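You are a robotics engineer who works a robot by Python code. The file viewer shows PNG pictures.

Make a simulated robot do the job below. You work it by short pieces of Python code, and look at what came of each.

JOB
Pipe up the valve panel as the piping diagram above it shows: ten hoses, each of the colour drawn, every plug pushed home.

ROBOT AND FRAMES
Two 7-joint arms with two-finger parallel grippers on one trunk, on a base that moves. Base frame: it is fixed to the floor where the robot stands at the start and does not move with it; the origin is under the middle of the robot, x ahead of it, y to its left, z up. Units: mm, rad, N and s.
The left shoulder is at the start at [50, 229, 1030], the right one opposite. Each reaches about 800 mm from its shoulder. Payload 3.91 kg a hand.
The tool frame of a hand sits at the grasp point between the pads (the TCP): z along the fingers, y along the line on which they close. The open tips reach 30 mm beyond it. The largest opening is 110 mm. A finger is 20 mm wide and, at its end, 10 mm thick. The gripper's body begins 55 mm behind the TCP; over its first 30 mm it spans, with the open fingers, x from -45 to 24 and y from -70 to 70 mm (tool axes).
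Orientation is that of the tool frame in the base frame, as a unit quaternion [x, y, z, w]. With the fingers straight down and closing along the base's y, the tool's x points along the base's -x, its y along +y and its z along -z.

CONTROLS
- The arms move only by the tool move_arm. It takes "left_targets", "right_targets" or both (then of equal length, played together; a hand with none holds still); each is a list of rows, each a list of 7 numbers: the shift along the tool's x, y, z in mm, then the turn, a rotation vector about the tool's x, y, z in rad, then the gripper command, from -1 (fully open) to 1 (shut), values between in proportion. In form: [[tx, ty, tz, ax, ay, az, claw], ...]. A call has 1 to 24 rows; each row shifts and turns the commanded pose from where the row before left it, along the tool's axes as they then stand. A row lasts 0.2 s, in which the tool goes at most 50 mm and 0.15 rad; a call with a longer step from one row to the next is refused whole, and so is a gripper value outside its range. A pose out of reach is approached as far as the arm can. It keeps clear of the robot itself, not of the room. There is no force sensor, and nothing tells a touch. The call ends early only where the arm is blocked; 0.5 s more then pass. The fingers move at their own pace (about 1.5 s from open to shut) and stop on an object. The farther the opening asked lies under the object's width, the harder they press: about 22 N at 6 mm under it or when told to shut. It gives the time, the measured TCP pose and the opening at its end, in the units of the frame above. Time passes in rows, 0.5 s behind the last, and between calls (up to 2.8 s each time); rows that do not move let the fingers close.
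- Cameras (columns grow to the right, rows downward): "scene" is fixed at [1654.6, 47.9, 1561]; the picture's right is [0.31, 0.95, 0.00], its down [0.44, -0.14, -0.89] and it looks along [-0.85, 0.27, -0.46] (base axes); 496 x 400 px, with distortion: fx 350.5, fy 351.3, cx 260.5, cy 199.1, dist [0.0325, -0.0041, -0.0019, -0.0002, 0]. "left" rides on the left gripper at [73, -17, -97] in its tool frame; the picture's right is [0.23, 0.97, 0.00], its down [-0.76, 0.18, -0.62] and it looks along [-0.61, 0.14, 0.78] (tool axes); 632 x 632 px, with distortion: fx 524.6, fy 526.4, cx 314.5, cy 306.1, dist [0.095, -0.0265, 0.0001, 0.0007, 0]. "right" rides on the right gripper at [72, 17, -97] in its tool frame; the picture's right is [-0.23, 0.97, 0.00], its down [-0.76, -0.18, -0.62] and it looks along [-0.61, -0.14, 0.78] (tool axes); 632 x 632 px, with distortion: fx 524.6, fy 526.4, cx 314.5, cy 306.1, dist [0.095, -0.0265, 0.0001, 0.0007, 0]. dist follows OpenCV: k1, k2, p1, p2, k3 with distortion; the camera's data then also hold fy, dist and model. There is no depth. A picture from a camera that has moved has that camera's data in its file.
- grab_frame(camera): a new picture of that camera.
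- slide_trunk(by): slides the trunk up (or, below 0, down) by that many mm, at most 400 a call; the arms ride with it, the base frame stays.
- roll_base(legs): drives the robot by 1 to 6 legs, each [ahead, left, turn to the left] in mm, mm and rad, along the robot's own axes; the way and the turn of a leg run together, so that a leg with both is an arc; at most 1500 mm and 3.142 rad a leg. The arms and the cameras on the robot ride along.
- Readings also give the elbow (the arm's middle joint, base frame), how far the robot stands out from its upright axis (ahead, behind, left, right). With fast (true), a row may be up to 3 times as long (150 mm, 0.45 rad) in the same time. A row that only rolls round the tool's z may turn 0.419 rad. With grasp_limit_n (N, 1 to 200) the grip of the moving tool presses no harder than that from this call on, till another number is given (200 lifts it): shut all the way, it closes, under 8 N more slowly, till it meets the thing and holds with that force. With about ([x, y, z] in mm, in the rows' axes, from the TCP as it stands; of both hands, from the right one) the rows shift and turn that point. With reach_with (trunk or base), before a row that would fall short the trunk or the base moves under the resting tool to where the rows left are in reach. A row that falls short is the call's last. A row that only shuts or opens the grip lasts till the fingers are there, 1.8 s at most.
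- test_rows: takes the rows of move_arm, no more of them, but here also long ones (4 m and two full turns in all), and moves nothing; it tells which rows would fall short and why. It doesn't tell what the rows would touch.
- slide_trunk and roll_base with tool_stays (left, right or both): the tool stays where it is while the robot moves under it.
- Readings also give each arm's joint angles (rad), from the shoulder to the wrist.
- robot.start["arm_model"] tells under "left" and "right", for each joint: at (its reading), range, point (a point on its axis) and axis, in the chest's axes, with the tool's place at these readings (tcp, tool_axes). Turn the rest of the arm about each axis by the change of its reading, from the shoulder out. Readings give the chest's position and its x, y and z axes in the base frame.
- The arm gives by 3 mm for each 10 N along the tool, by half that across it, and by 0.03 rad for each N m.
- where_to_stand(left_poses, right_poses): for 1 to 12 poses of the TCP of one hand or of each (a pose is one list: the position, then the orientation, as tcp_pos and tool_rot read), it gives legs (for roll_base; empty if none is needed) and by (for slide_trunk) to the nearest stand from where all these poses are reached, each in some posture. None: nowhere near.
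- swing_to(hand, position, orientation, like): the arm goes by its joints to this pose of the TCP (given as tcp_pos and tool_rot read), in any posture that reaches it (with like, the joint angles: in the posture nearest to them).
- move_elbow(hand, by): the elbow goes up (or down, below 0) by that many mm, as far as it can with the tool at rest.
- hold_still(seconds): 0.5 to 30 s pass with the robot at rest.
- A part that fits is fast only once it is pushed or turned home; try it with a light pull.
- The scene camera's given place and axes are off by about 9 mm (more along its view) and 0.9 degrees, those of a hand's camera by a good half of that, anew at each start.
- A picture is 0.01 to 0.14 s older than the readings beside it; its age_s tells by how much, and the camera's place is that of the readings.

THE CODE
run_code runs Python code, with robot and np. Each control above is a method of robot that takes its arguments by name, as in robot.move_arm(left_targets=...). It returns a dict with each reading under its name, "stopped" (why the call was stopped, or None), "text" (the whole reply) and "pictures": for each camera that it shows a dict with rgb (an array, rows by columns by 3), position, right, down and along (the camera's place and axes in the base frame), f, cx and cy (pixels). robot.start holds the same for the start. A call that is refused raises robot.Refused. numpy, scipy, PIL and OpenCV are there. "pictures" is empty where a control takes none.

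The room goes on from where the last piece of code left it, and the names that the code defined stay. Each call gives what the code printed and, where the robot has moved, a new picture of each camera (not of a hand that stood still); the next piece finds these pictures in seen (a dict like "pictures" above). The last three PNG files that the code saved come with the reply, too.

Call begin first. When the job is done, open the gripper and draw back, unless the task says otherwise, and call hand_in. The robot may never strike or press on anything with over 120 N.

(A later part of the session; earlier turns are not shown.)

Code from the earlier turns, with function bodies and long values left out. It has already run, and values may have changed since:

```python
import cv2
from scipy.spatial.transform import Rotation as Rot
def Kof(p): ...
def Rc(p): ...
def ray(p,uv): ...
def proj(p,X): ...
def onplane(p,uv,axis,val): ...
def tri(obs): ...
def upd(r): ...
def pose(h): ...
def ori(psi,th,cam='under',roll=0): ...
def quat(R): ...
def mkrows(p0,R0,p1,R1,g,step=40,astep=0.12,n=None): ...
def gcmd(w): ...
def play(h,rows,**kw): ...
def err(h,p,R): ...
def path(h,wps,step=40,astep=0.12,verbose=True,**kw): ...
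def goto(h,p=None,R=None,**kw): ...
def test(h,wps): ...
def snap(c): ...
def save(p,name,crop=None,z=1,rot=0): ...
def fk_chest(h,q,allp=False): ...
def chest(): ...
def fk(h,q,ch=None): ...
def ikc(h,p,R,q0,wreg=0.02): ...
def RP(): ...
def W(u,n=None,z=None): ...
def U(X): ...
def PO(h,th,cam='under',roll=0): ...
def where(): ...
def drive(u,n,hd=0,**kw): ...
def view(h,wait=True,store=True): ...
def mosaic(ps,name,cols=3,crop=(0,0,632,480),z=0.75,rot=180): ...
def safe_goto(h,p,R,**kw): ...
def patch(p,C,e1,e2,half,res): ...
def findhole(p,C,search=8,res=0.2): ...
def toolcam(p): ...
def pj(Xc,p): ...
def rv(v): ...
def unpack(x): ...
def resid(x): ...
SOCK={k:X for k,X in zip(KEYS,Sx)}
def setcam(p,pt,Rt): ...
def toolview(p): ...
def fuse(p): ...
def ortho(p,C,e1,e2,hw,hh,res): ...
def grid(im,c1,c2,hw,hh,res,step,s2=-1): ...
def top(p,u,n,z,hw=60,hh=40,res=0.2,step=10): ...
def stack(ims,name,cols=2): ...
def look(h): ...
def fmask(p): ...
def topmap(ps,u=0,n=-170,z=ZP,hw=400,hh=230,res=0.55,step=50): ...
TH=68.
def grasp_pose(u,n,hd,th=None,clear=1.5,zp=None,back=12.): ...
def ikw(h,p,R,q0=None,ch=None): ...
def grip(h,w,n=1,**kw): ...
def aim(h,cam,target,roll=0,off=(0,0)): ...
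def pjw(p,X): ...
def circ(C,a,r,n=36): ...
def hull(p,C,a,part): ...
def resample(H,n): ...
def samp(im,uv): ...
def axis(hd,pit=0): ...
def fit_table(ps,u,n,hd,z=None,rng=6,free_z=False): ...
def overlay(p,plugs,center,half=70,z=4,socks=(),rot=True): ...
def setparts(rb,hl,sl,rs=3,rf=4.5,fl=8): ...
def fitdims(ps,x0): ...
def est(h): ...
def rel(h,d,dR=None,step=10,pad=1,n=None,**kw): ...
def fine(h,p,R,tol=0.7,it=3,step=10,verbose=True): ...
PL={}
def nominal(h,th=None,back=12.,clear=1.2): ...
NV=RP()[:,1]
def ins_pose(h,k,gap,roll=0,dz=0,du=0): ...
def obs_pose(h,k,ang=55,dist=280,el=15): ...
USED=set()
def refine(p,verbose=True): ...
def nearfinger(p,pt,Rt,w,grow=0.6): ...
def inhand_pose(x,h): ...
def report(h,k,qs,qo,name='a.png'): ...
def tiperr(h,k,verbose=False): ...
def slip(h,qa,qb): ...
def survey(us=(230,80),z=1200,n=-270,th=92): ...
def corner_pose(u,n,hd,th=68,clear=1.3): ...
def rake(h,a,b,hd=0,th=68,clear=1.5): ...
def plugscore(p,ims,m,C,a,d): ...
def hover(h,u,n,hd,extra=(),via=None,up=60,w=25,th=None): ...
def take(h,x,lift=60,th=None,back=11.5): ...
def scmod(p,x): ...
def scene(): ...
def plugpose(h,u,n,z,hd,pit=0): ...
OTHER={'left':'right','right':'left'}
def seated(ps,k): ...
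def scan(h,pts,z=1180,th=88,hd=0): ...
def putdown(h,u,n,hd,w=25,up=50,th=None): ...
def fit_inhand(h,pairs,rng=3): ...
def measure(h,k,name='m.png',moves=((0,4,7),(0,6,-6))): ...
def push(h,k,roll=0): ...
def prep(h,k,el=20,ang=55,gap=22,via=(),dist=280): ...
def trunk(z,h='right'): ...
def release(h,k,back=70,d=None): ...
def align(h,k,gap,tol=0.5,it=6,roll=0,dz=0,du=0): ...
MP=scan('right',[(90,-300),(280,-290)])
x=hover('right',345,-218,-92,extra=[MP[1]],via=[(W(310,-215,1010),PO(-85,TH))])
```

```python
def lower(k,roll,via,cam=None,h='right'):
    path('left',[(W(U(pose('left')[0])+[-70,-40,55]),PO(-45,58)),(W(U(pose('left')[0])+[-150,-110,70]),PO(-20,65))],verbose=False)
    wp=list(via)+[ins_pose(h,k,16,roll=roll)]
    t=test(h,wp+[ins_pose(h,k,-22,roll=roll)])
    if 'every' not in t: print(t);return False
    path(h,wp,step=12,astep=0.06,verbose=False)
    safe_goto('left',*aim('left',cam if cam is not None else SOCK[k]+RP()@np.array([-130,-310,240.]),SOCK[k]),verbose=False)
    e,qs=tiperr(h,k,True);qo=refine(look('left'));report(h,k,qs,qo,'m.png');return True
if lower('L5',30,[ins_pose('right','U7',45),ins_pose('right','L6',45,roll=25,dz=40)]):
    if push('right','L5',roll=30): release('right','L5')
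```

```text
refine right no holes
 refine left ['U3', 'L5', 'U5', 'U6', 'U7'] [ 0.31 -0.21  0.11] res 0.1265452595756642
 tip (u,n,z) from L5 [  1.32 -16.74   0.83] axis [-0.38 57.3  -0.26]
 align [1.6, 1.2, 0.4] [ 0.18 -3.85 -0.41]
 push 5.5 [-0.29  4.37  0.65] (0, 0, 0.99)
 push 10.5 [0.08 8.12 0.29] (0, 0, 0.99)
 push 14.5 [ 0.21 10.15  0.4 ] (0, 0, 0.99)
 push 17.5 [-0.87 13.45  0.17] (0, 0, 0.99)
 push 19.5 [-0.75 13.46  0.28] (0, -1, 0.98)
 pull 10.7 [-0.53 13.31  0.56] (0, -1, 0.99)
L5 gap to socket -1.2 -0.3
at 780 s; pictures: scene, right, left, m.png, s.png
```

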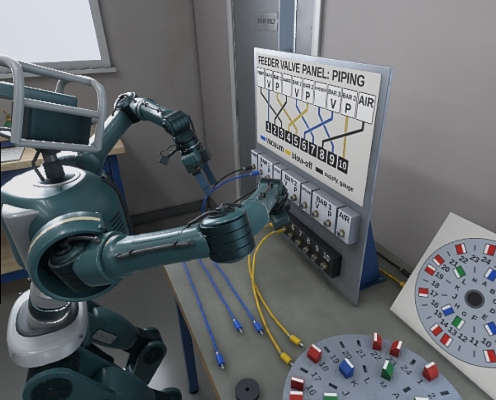

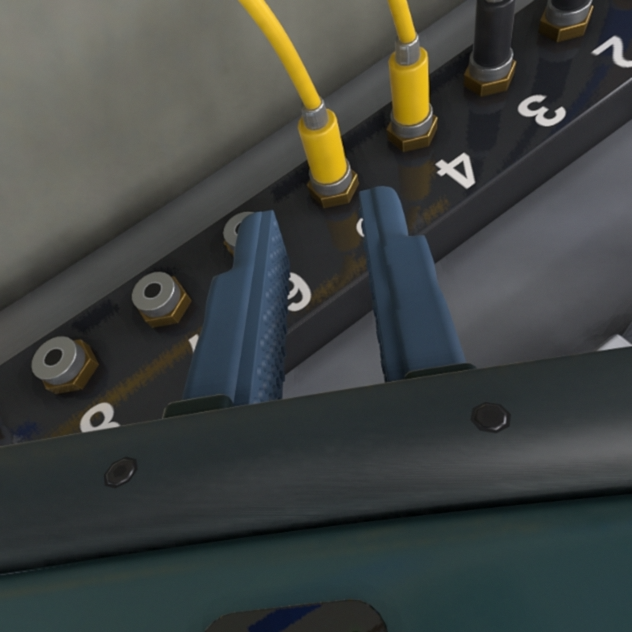

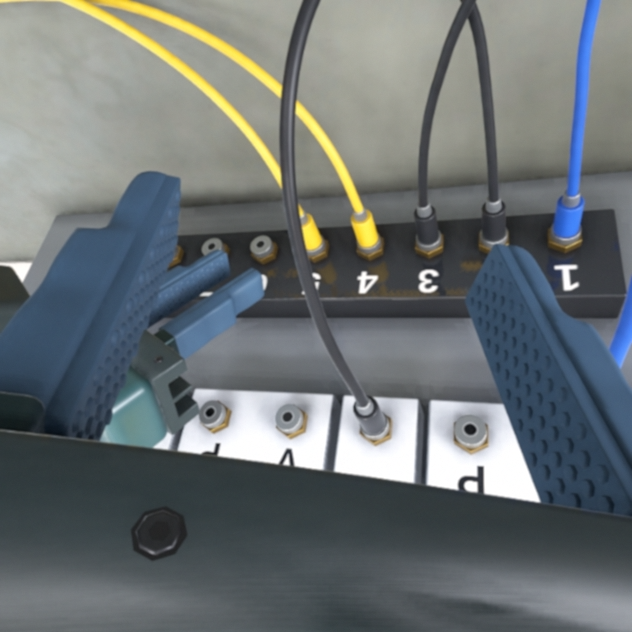

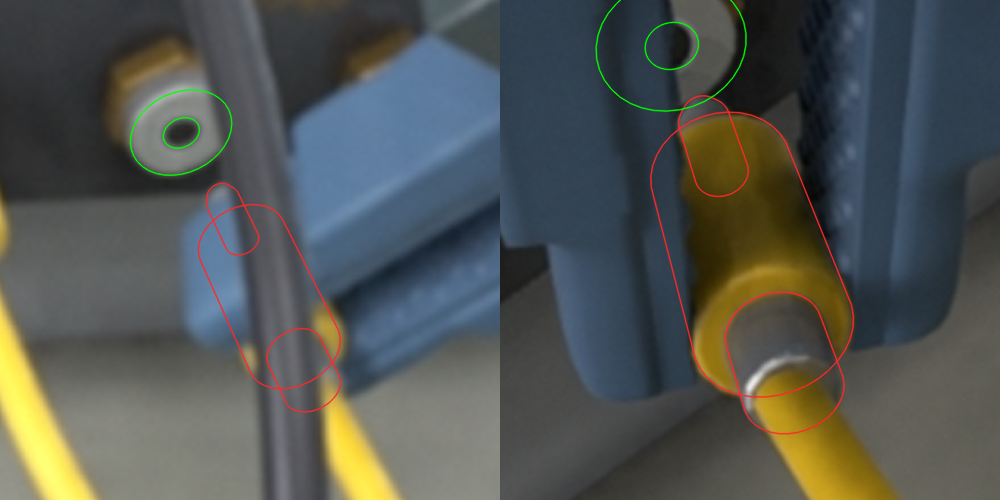

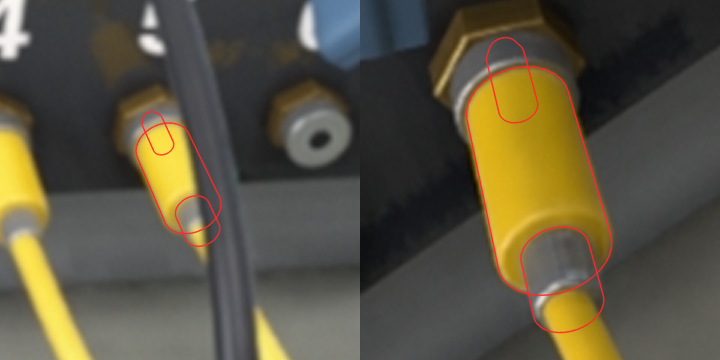

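```python
path('right',[(W(120,-130,1080),PO(10,TH)),(W(150,-220,1180),PO(0,80))],verbose=False)
goto('left',W(-300,-230,1200),PO(0,70),verbose=False)
grip('right',110)
MP=scan('right',[(100,-290),(290,-290)])
save(topmap(MP,u=160,n=-180,hw=260,hh=130,res=0.55),'a.png')
```

```text
left at [482.9, 132.8, 1198.7] err [-3.63 -2.57 -1.3 ] [-0.05 -0.32  0.11] w 79.9
at 789 s; pictures: scene, right, left, a.png
```

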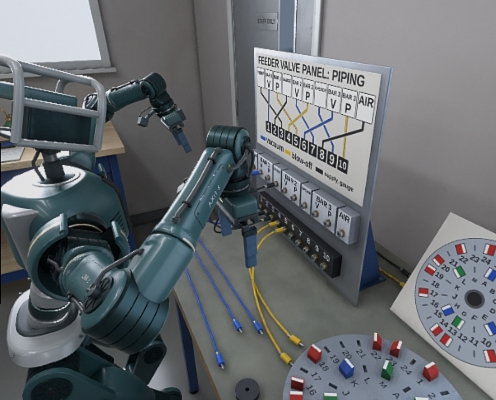

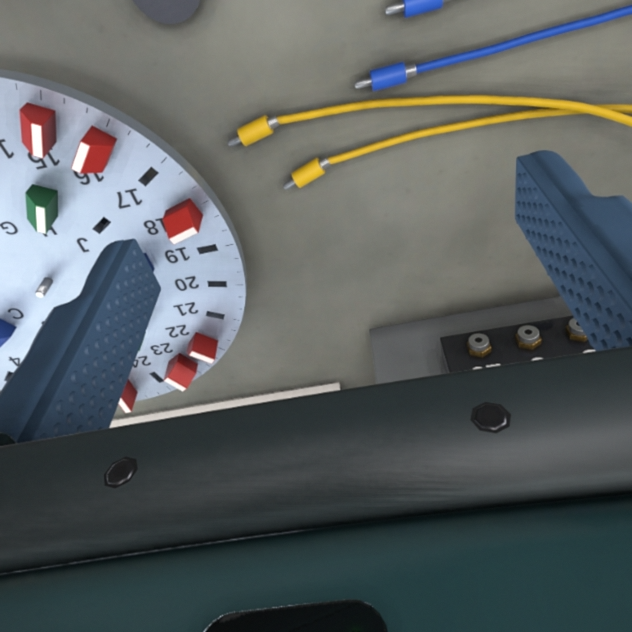

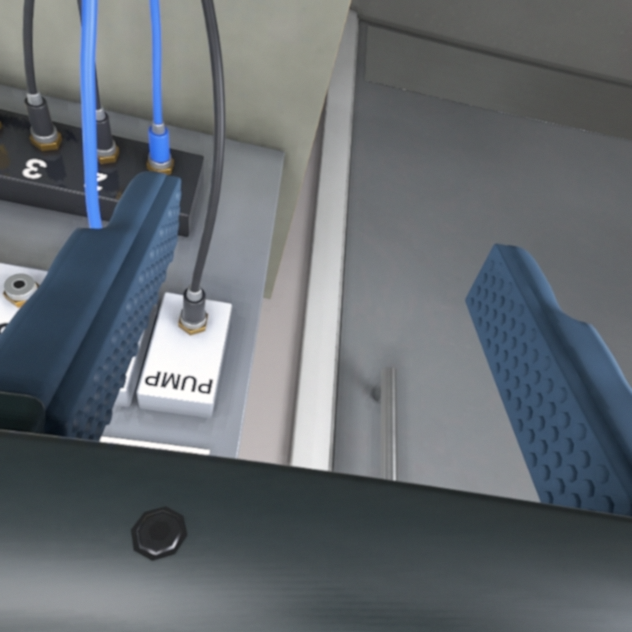

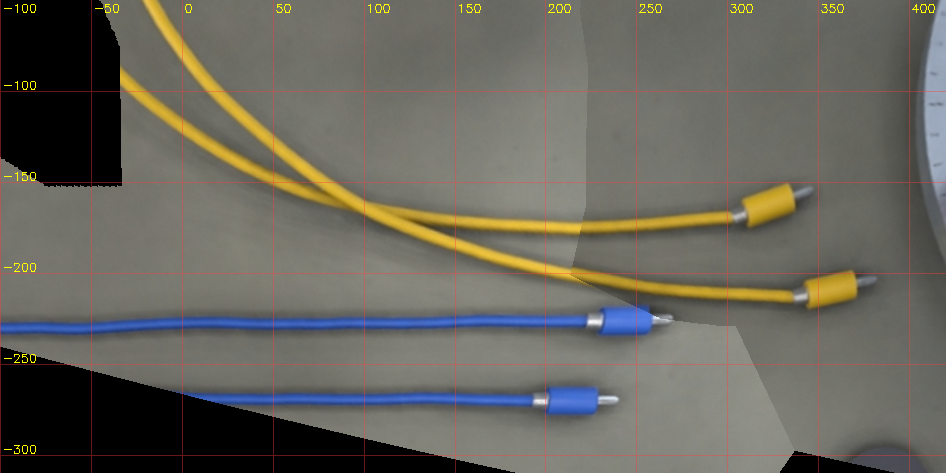

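```python
x=hover('right',357,-209,-78,extra=[MP[1]],via=[(W(320,-215,1010),PO(-75,TH))])
if x is not None and take('right',x,back=12.5):
    goto('left',W(-400,-200,1200),PO(-20,60),verbose=False)
    path('right',[(W(290,-225,1000),PO(-70,TH)),(W(140,-260,1070),PO(-45,TH))],step=16,astep=0.07,verbose=False)
    drive(-115,-620,tool_stays='right')
    wp=[(W(0,-270,1110),PO(-20,TH)),(W(-125,-230,1130),PO(0,TH)),(W(-140,-110,1120),PO(0,TH))]
    prep('right','U3',via=wp,el=24)
```

```text
right at [1111.0, 250.9, 945.5] err [ 1.52 -0.84  3.74] [ 0.18 -0.24 -0.1 ] w 24.8
plug [ 355.87 -209.45  -77.14  857.      0.  ] 7.6
 at grasp [-0.64  0.04 -0.51]
 width 12.9 12.9
chest [-114.79 -619.41 1129.2 ] hd 0.22478624653072643
left [-443.44 -200.33 1200.1 ] elbow [-632.83 -491.96 1212.5 ] [2.402, 1.26, -1.728, 1.888, 1.854, -1.588, 0.33] 79.9
right [ 141.86 -260.29 1072.  ] elbow [ 370.47 -424.05 1230.4 ] [2.203, 1.028, -1.796, 2.3, 1.677, -1.768, 1.997] 13.0
 inhand: along -1.3 up -0.2 y 0.1 pitch 0.5 yaw -0.0 score 27.32 alts [(np.float64(27.32), np.float64(0.5)), (np.float64(25.72), np.float64(-4.8)), (np.float64(25.62), np.float64(11.9))]
 finger corner behind body face by 4.4
 tip (u,n,z) from U3 [  0.37 -13.66   0.44] axis [-0.22 57.3   0.38]
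at 821 s; pictures: scene, right, left, h.png, m.png
```

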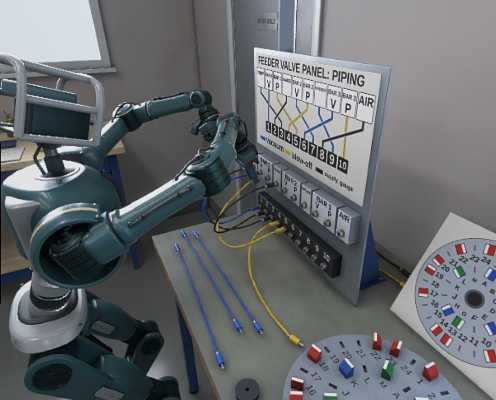

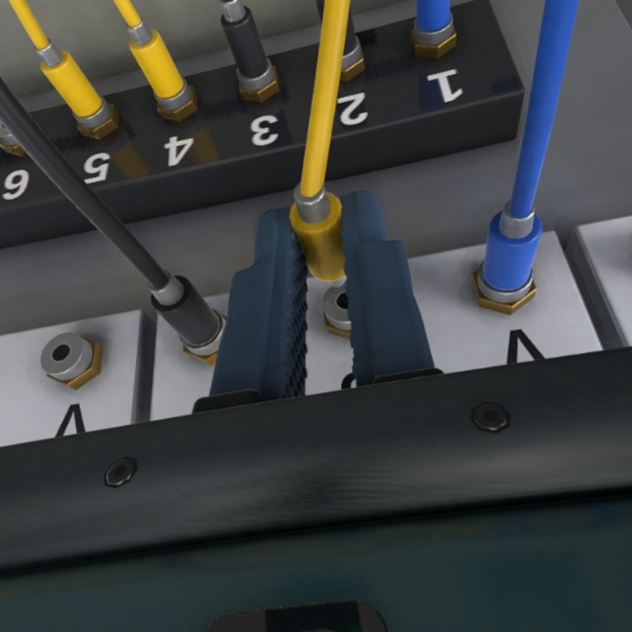

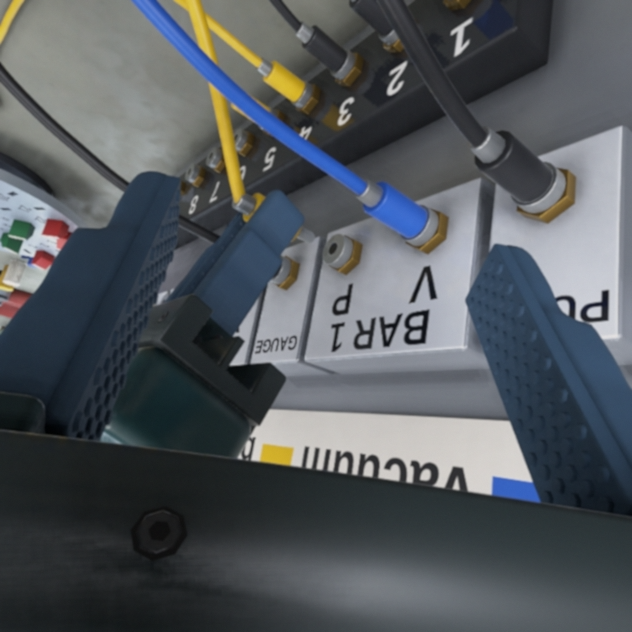

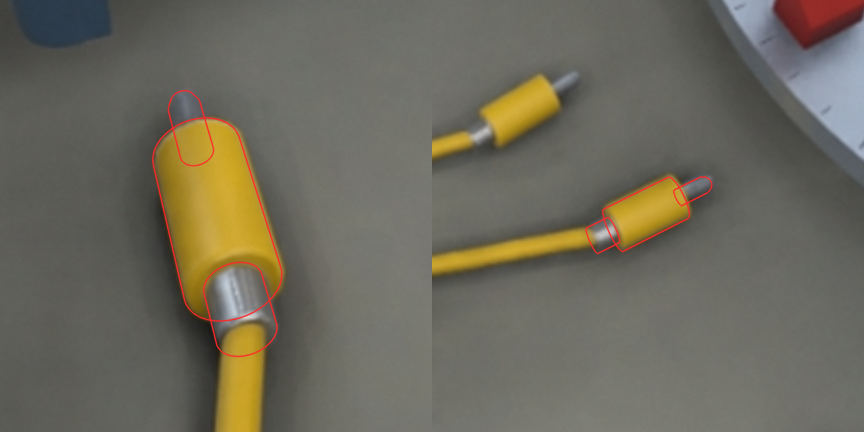

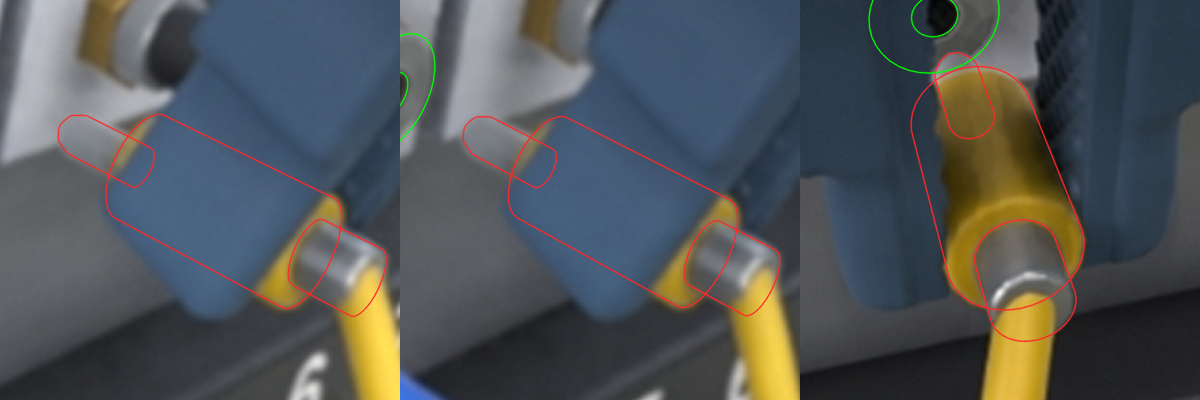

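```python
if push('right','U3'):
    release('right','U3')
    goto('left',W(-380,-180,1210),PO(-20,60),verbose=False)
    goto('right',W(20,-170,1200),PO(0,70),verbose=False)
    drive(-30,-620)
    goto('right',W(300,-215,1040),PO(-20,80),verbose=False)
    q=look('right');x,s_=fit_table([q],322,-163,-68,rng=8);print(x,s_)
    x=hover('right',*x[:3],extra=[q],via=[(W(290,-180,990),PO(-68,TH))])
```

```text
align [0.6, 0.3] [-0.16 -3.9   0.27]
 push 5.5 [-0.92  3.87  0.65] (0, 0, 1.0)
 push 10.5 [-0.77  7.8   0.43] (0, 0, 0.99)
 push 14.5 [-0.5  11.75 -0.62] (0, 0, 0.99)
 push 17.5 [-0.23 13.67 -0.15] (0, 0, 0.99)
 push 19.5 [-0.49 13.61 -0.34] (0, 0, 0.99)
 pull 10.8 [-0.87 13.68  0.45] (0, 0, 0.99)
U3 gap to socket 0.2 -0.4
chest [ -29.12 -620.72 1129.4 ] hd 0.2709426903147403
left [-295.98 -178.96 1211.5 ] elbow [-522.15 -461.24 1245.6 ] [2.398, 1.079, -1.751, 1.861, 1.876, -1.511, 0.461] 79.9
right [ 102.71 -170.54 1196.8 ] elbow [ 364.01 -353.94 1284.8 ] [2.192, 0.625, -1.553, 1.738, 1.819, -1.707, 1.138] 24.0
[ 321.09 -163.31  -70.62  857.      0.  ] 7.666466236114502
plug [ 320.22 -163.75  -71.01  857.      0.  ] 7.62
at 847 s; pictures: scene, right, left, s.png, h.png
```

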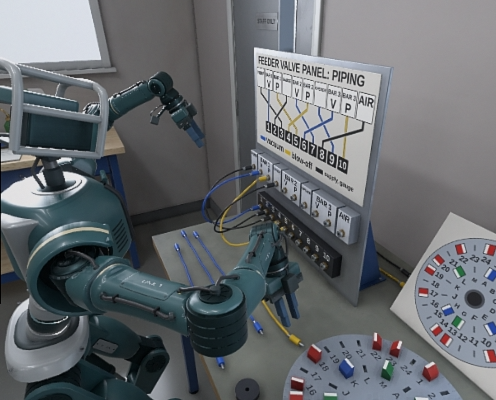

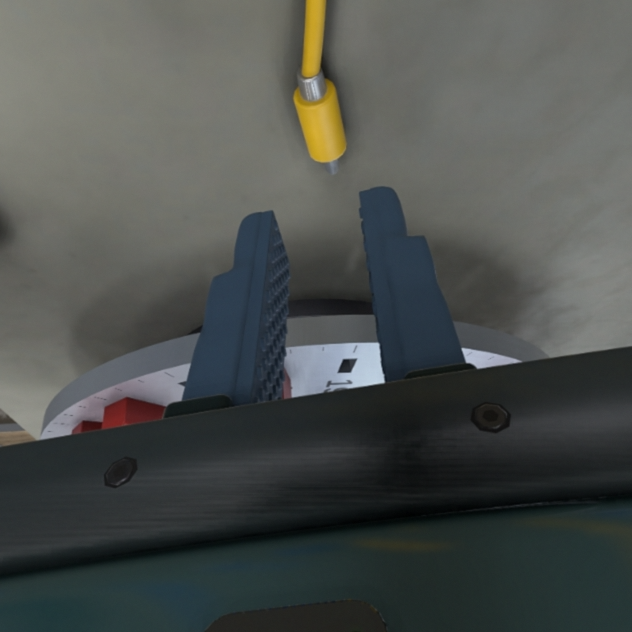

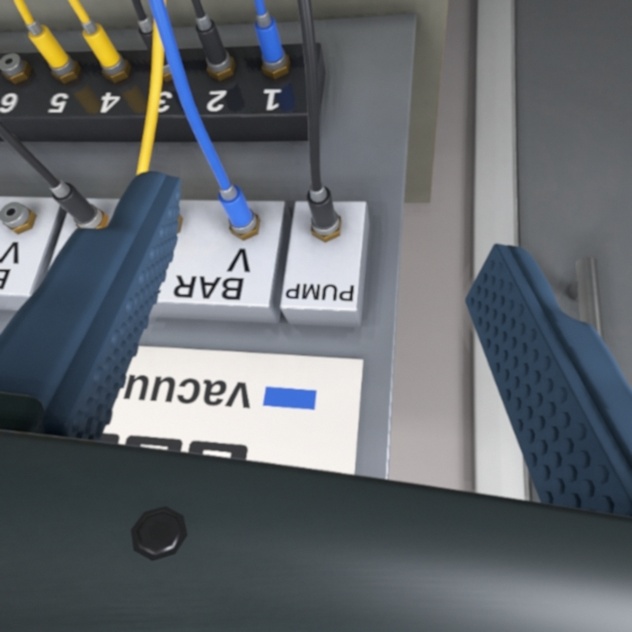

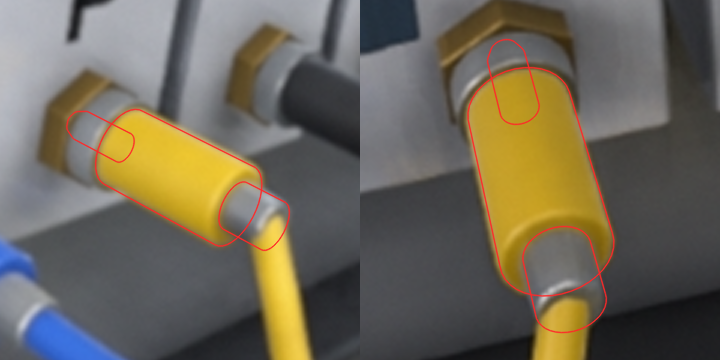

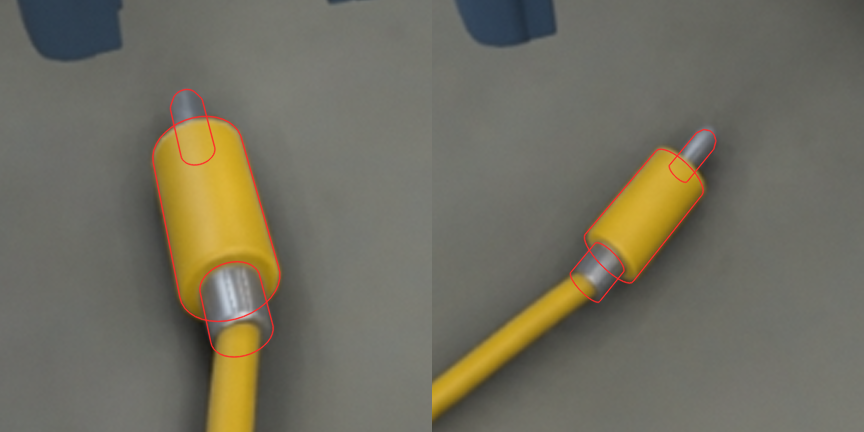

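```python
if take('right',x,back=13):
    wp=[(W(260,-200,1000),PO(-65,TH)),(W(130,-260,1060),PO(-40,TH)),(W(40,-230,1120),PO(-10,TH)),(W(28,-110,1118),PO(0,TH))]
    prep('right','U6',via=wp,el=22)
```

```text
at grasp [ 0.81 -0.09  0.07]
 width 12.7 12.7
 inhand: along 1.2 up 0.1 y 0.1 pitch -1.1 yaw -0.0 score 26.75 alts [(np.float64(26.73), np.float64(0.5)), (np.float64(26.73), np.float64(0.3)), (np.float64(25.19), np.float64(9.2))]
 finger corner behind body face by 6.0
 tip (u,n,z) from U6 [ 2.8  -9.47  1.73] axis [ 0.05 57.29 -1.15]
at 869 s; pictures: scene, right, left, m.png
```

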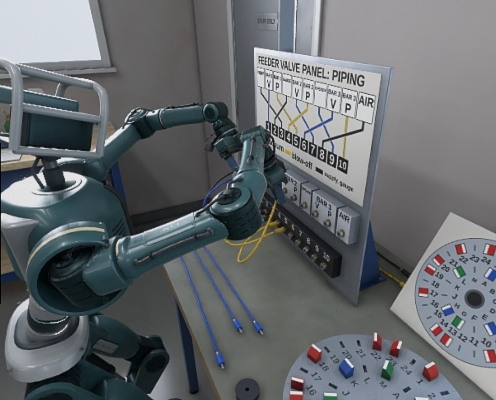

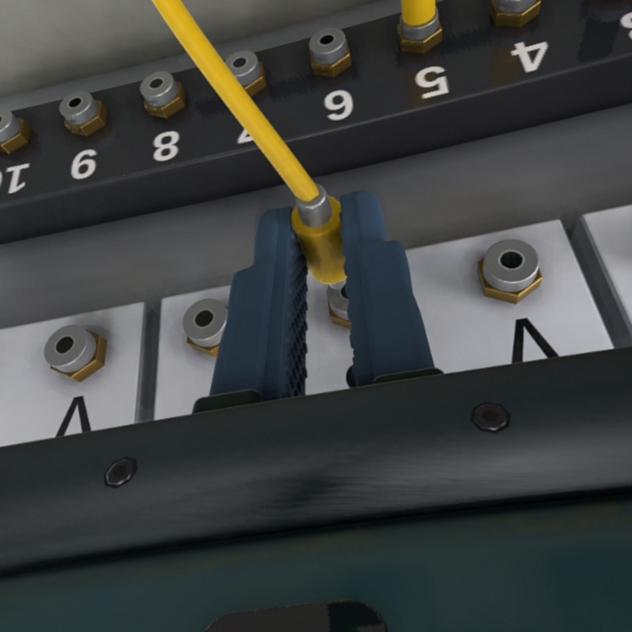

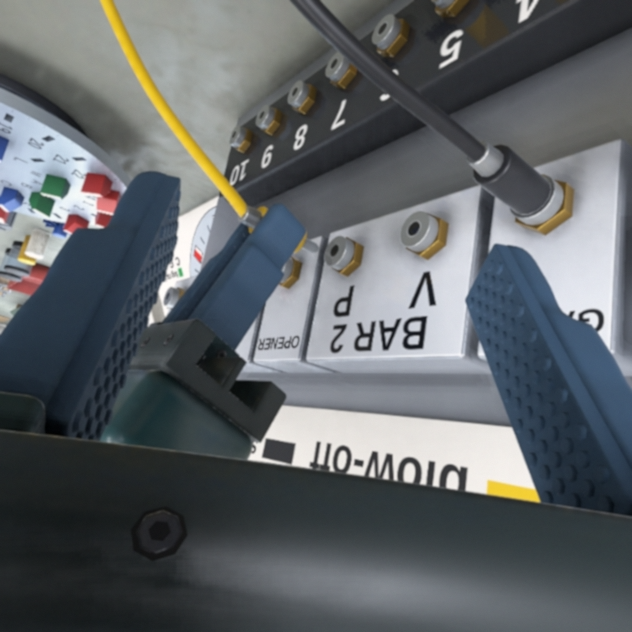

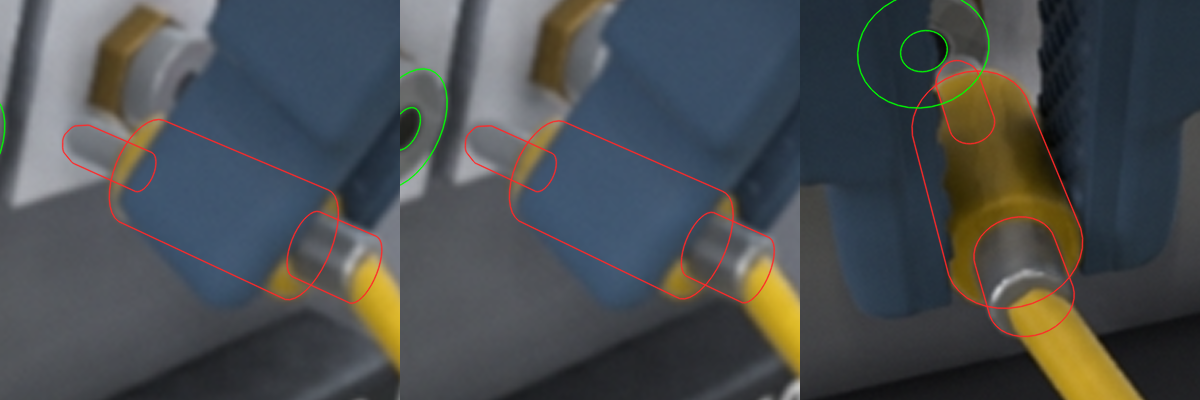

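```python
PL['right']=inhand_pose([0,0.1,0,1.3/3,0],'right')
path('left',[(W(-170,-150,1200),PO(-45,58))],verbose=False)
safe_goto('left',*aim('left',W(-170,-380,1190),W(30,-120,960)),verbose=False)
ims=[]
for ro in(0,55):
    goto('right',*ins_pose('right','U6',14,roll=ro),step=8,astep=0.06,verbose=False)
    ims.append(look('left'));ims.append(scene())
mosaic(ims[0::2],'a.png',z=0.9);mosaic(ims[1::2],'b.png',crop=(190,150,330,300),z=3,rot=0)
```

```text
left at [680.5, 98.1, 1134.5] err [ 0.62 -3.95 -1.09] [ 0.14  0.18 -0.12] w 79.9
at 877 s; pictures: scene, right, left, a.png, b.png
```

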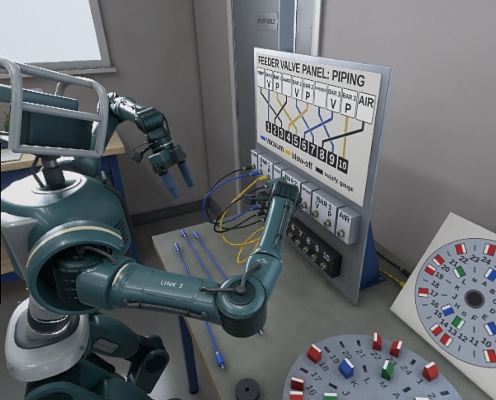

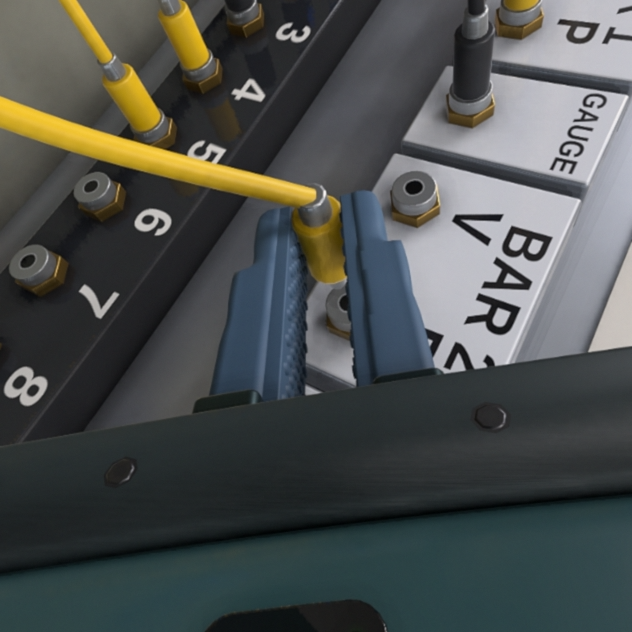

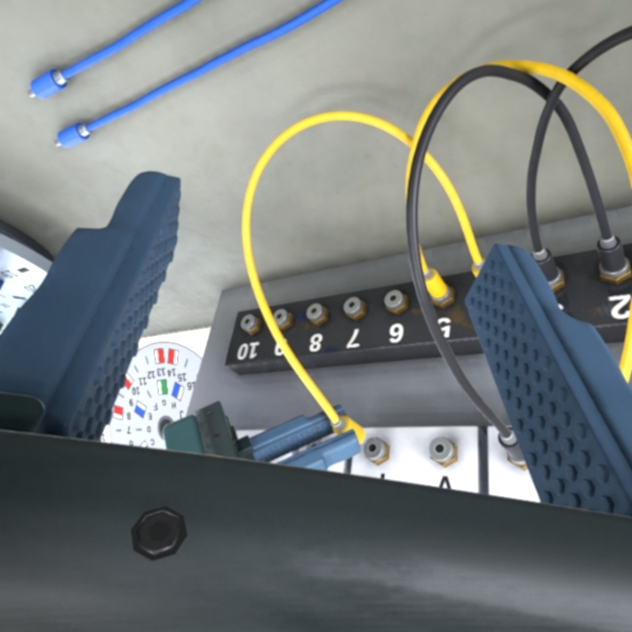

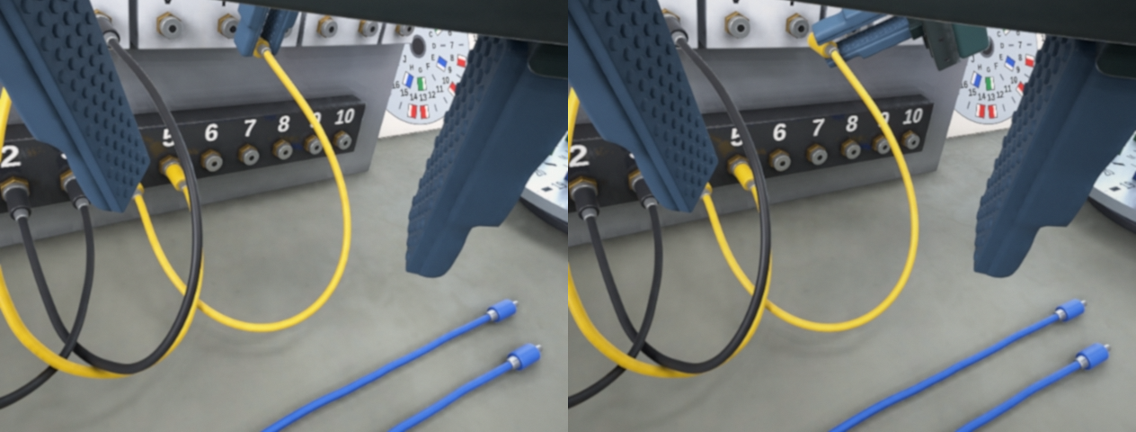

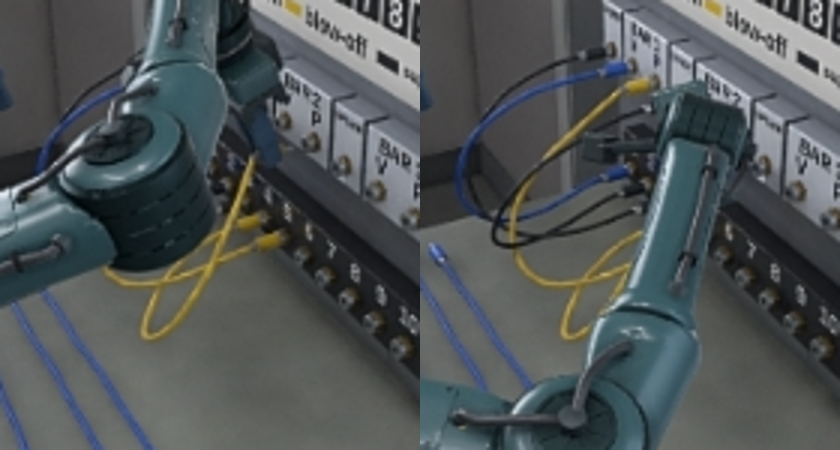

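```python
goto('right',*ins_pose('right','U6',10,roll=25),step=8,astep=0.07,verbose=False)
if push('right','U6',roll=25):
    release('right','U6')
    goto('right',W(150,-200,1190),PO(0,78),verbose=False)
    goto('left',W(-280,-240,1210),PO(0,70),verbose=False)
    grip('right',110)
    MP=scan('right',[(110,-330),(290,-330)],th=86)
    save(topmap(MP,u=160,n=-220,hw=280,hh=170,res=0.6),'a.png')
```

```text
align [1.0, 0.9, 0.9, 0.4] [ 0.24 -3.88  0.34]
 push 5.5 [-0.32  4.23 -0.04] (0, 0, 1.0)
 push 10.5 [-0.28  8.15  0.03] (0, 0, 0.99)
 push 14.5 [-0.34  9.57 -0.03] (0, 0, 0.99)
 push 17.5 [-0.29 13.68 -0.05] (0, 0, 0.99)
 push 19.5 [-0.4  13.85 -0.15] (0, 0, 0.98)
 pull 11.1 [-0.32 13.78 -0.04] (0, 0, 0.99)
U6 gap to socket -2.5 -0.7
at 905 s; pictures: scene, right, left, s.png, a.png
```

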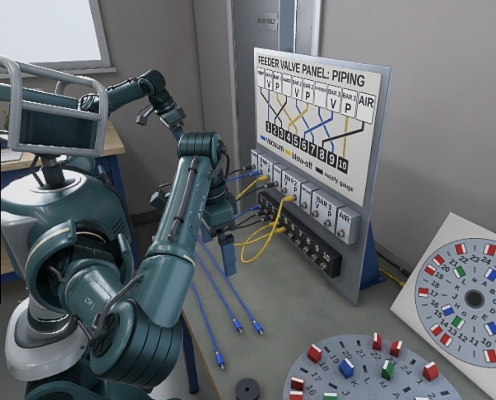

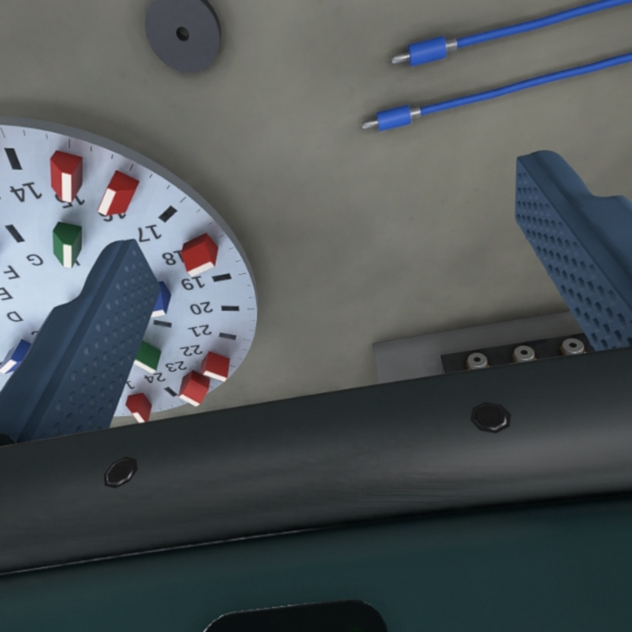

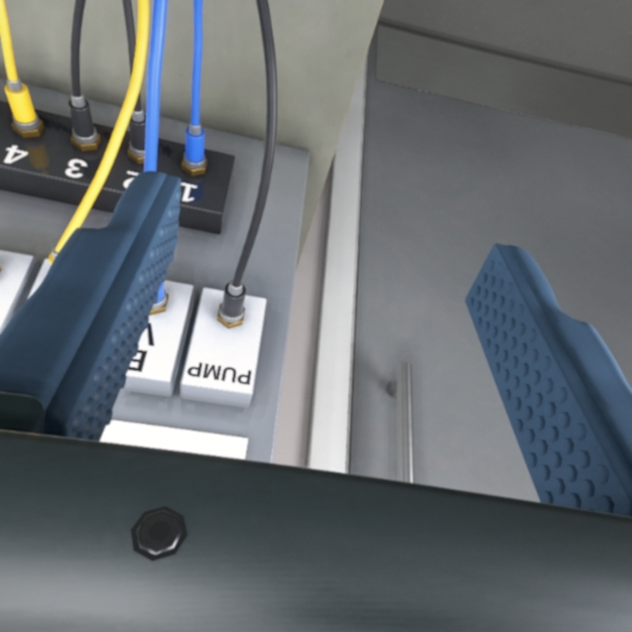

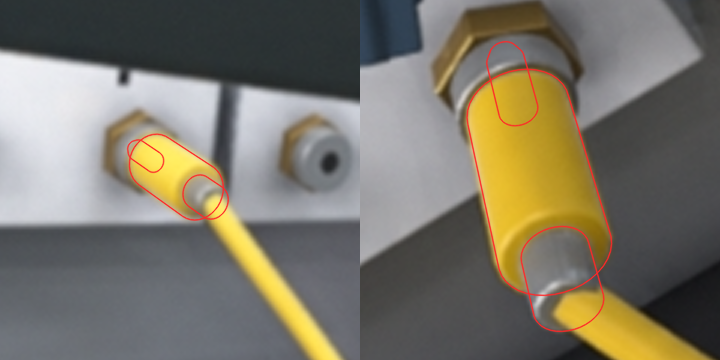

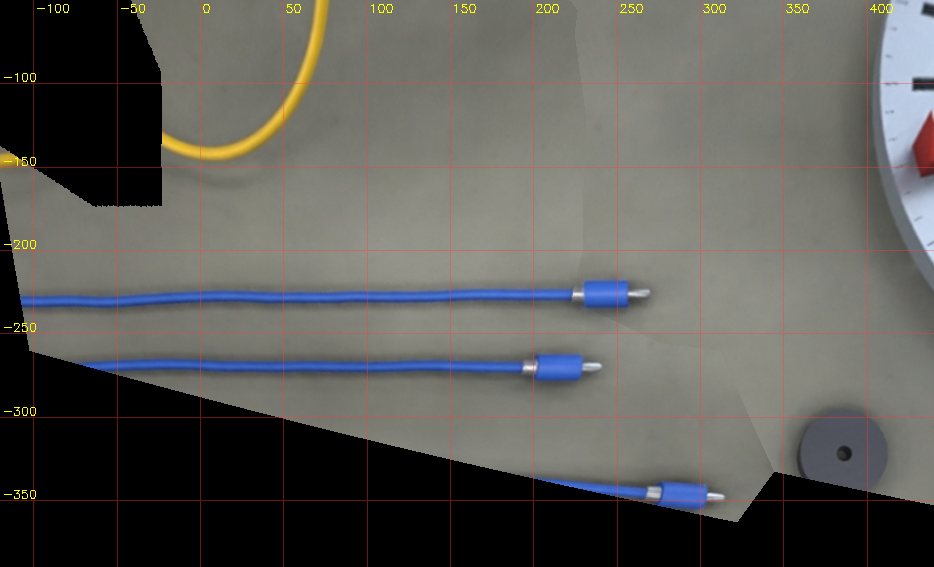

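```python
def flip(start,hang,lay,meas='U8',el=20,tr=1130):
    path('right',[(W(*start),PO(-90,TH))],step=16,verbose=False)
    trunk(1250)
    u,n,hd=hang
    wp=[(W(start[0],(start[1]+n)/2,1250),PO(-70,55)),(W(u-25,n-15,1385),PO(-30,45)),(W(u,n,1385),PO(hd,45))]
    lay=[(W(u,n,1355),PO(hd,45))]+lay
    t=test('right',wp+lay)
    if 'every' not in t: print(t);return False
    path('right',wp[:2],step=14,astep=0.06,verbose=False);path('right',wp[2:],step=8,astep=0.06,verbose=False);upd(robot.hold_still(seconds=6))
    path('right',lay,step=14,astep=0.06,verbose=False)
    trunk(tr)
    um=U(SOCK[meas])[0]
    goto('left',W(um-284,-200,1220),PO(-30,60),verbose=False)
    return prep('right',meas,el=el,via=[(W(um,-85,1115),PO(15,TH))])
x=hover('right',243,-226,-90,extra=[MP[1]],via=[(W(220,-230,1010),PO(-85,TH))])
if x is not None and take('right',x,back=12.5):
    flip((270,-220,1050),(315,-175,45),[(W(265,-160,1335),PO(50,50)),(W(200,-130,1260),PO(45,58)),(W(150,-100,1160),PO(30,65))])
```

```text
right at [994.4, 222.3, 943.1] err [-3.92  0.6   1.34] [-0.3   0.12  0.16] w 25.0
plug [ 242.96 -225.69  -89.59  857.      0.  ] 7.56
 at grasp [ 0.62 -0.33 -0.23]
 width 12.8 12.8
 inhand: along 0.3 up 0.1 y 0.1 pitch 0.3 yaw -0.1 score 26.34 alts [(np.float64(26.19), np.float64(-1.5)), (np.float64(25.26), np.float64(11.4)), (np.float64(24.84), np.float64(8.0))]
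 finger corner behind body face by 4.8
 tip (u,n,z) from U8 [  1.15 -11.04   2.67] axis [ 0.32 57.3   0.45]
at 957 s; pictures: scene, right, left, h.png, m.png
```

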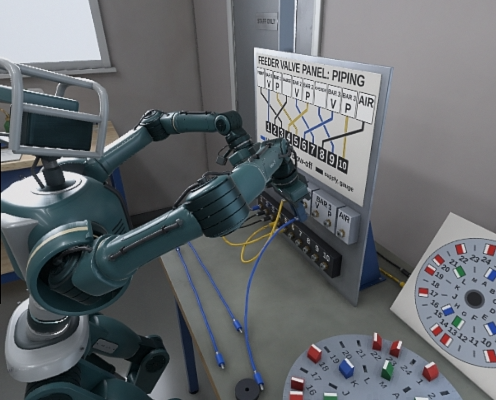

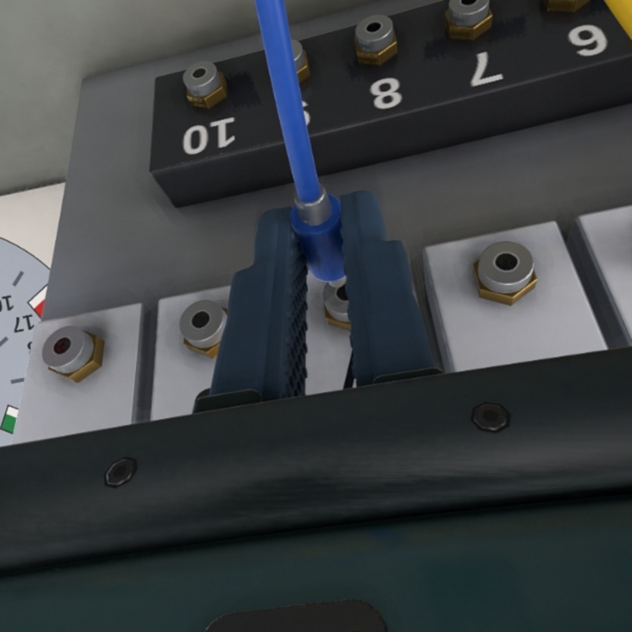

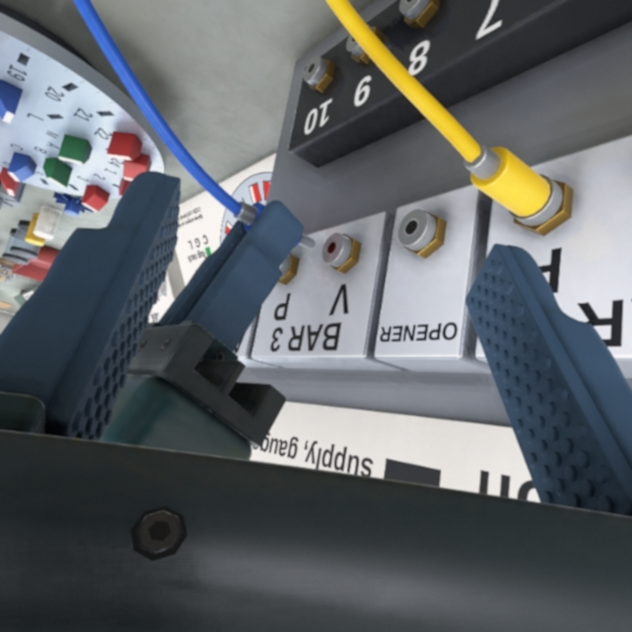

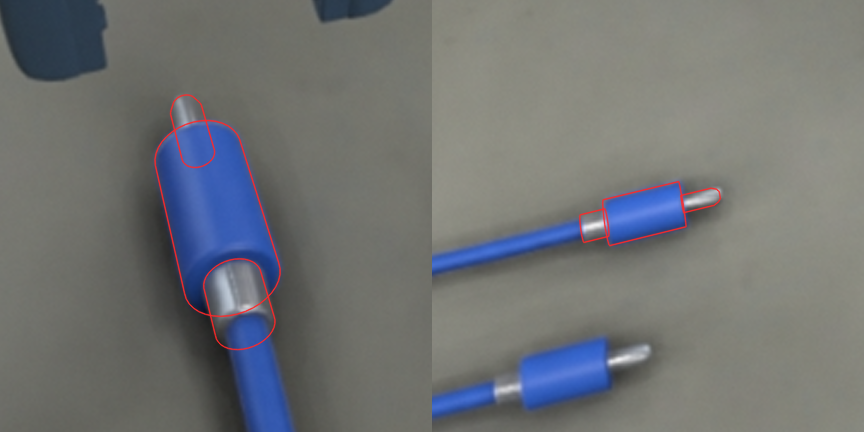

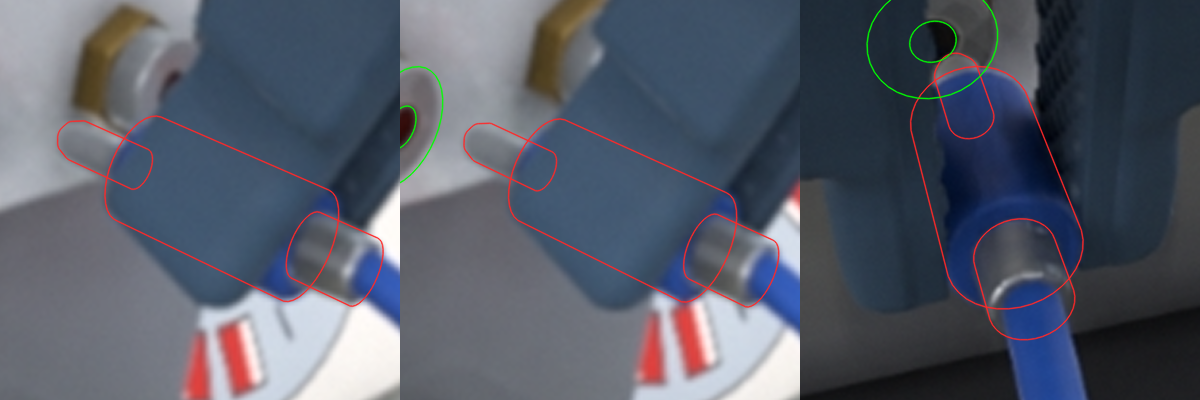

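```python
lower('L6',72,[ins_pose('right','U8',40),ins_pose('right','L8',30,roll=50,dz=45),ins_pose('right','L7',20,roll=72,du=15)],cam=W(-130,-340,1170));where()
```

```text
refine right no holes
 refine left ['U5', 'L6', 'L7', 'U7', 'U8'] [-0.09 -0.39 -0.5 ] res 0.11929216880179183
 tip (u,n,z) from L6 [  0.71 -16.44  -0.69] axis [-0.18 57.3   0.04]
chest [ -27.8  -620.12 1132.2 ] hd 0.2709426903147403
left [ -94.53 -240.72 1120.9 ] elbow [-437.72 -382.75 1298.1 ] [2.307, 0.686, -1.777, 2.157, 1.85, -1.161, 0.96] 79.9
right [ 45.69 -54.01 941.4 ] elbow [ 407.24 -354.71 1038.5 ] [1.141, 0.784, -1.375, 1.545, 2.41, -0.447, 0.223] 12.7
at 968 s; pictures: scene, right, left, m.png
```

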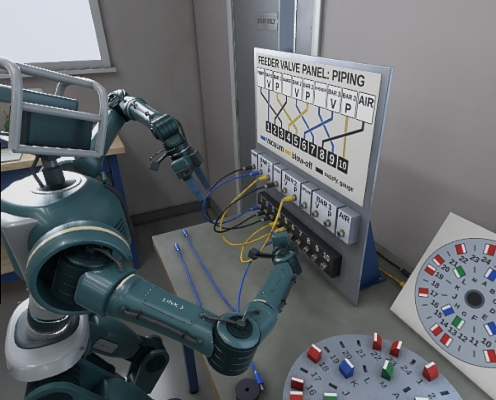

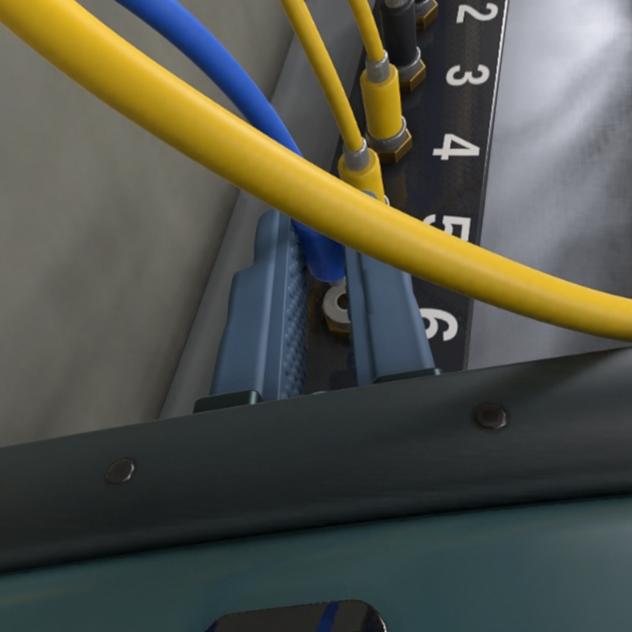

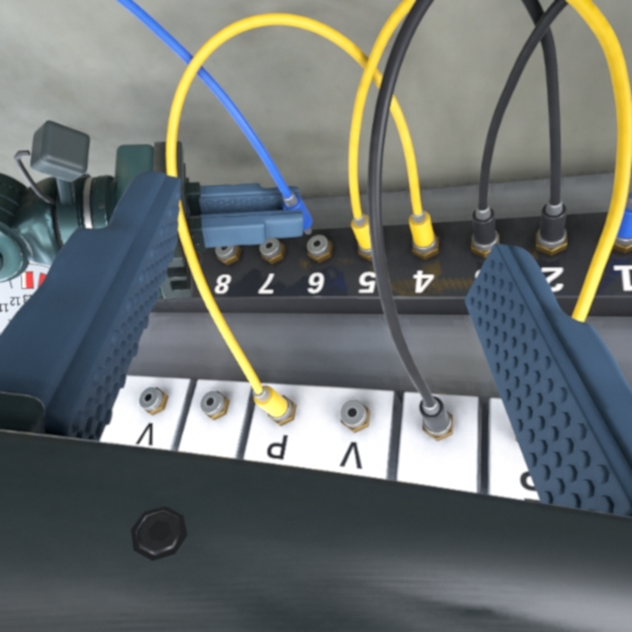

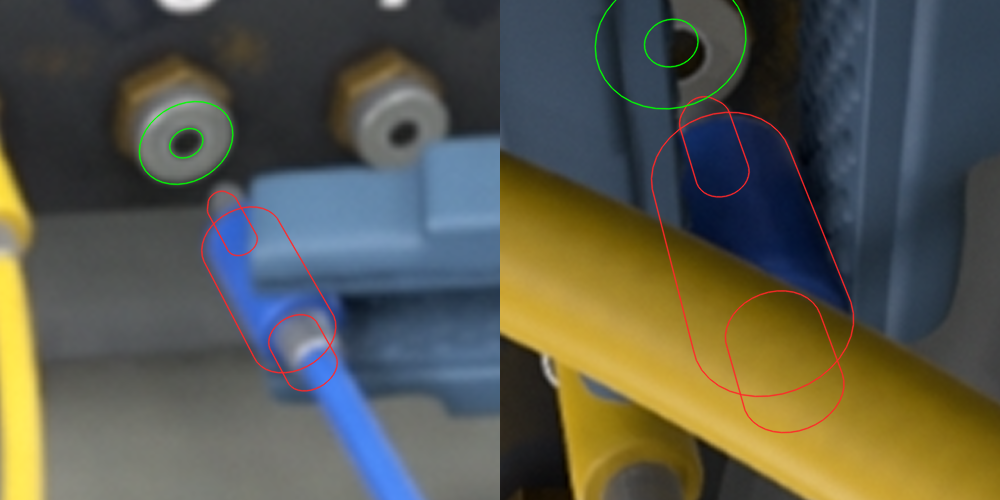

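```python
SLIP={'at':-15,'hw':16,'hh':22}
def slip(h,qa,qb):
    q=toolview(qa);c,a=PL[h];uv=pjw(q,c+a*SLIP['at'])[0].astype(int);hw,hh=SLIP['hw'],SLIP['hh']
    A=qa['rgb'][uv[1]-hh:uv[1]+hh,uv[0]-hw:uv[0]+hw].astype(np.float32);B=qb['rgb'][uv[1]-hh-12:uv[1]+hh+12,uv[0]-hw-8:uv[0]+hw+8].astype(np.float32)
    s=cv2.matchTemplate(B,A,cv2.TM_CCOEFF_NORMED);iy,ix=np.unravel_index(np.argmax(s),s.shape);return int(ix-8),int(iy-12),round(float(s.max()),2)
SLIP.update(at=14,hw=14,hh=11)
ok=push('right','L6',roll=72)
e,qs=tiperr('right','L6');qo=refine(look('left'));report('right','L6',qs,qo,'m.png')
```

```text
align [1.0, 0.1] [ 0.06 -2.84 -0.03]
 push 5.5 [-0.15  3.58  0.78] (0, 0, 0.96)
 push 10.5 [-0.31  8.68  0.37] (0, -1, 0.96)
 push 14.5 [0.07 8.84 0.28] (0, -1, 0.95)
 push 17.5 [-0.33 13.16  0.13] (0, -1, 0.92)
 push 19.5 [ 0.05 13.26  0.1 ] (0, -1, 0.92)
 pull 10.5 [ 0.03 14.26 -0.55] (0, -1, 0.91)
 refine left ['U5', 'U7', 'U8'] [ 0.08 -0.21  0.05] res 0.12063214803401934
 tip (u,n,z) from L6 [-0.07 14.16 -0.08] axis [-0.17 57.3   0.12]
at 982 s; pictures: scene, right, m.png
```

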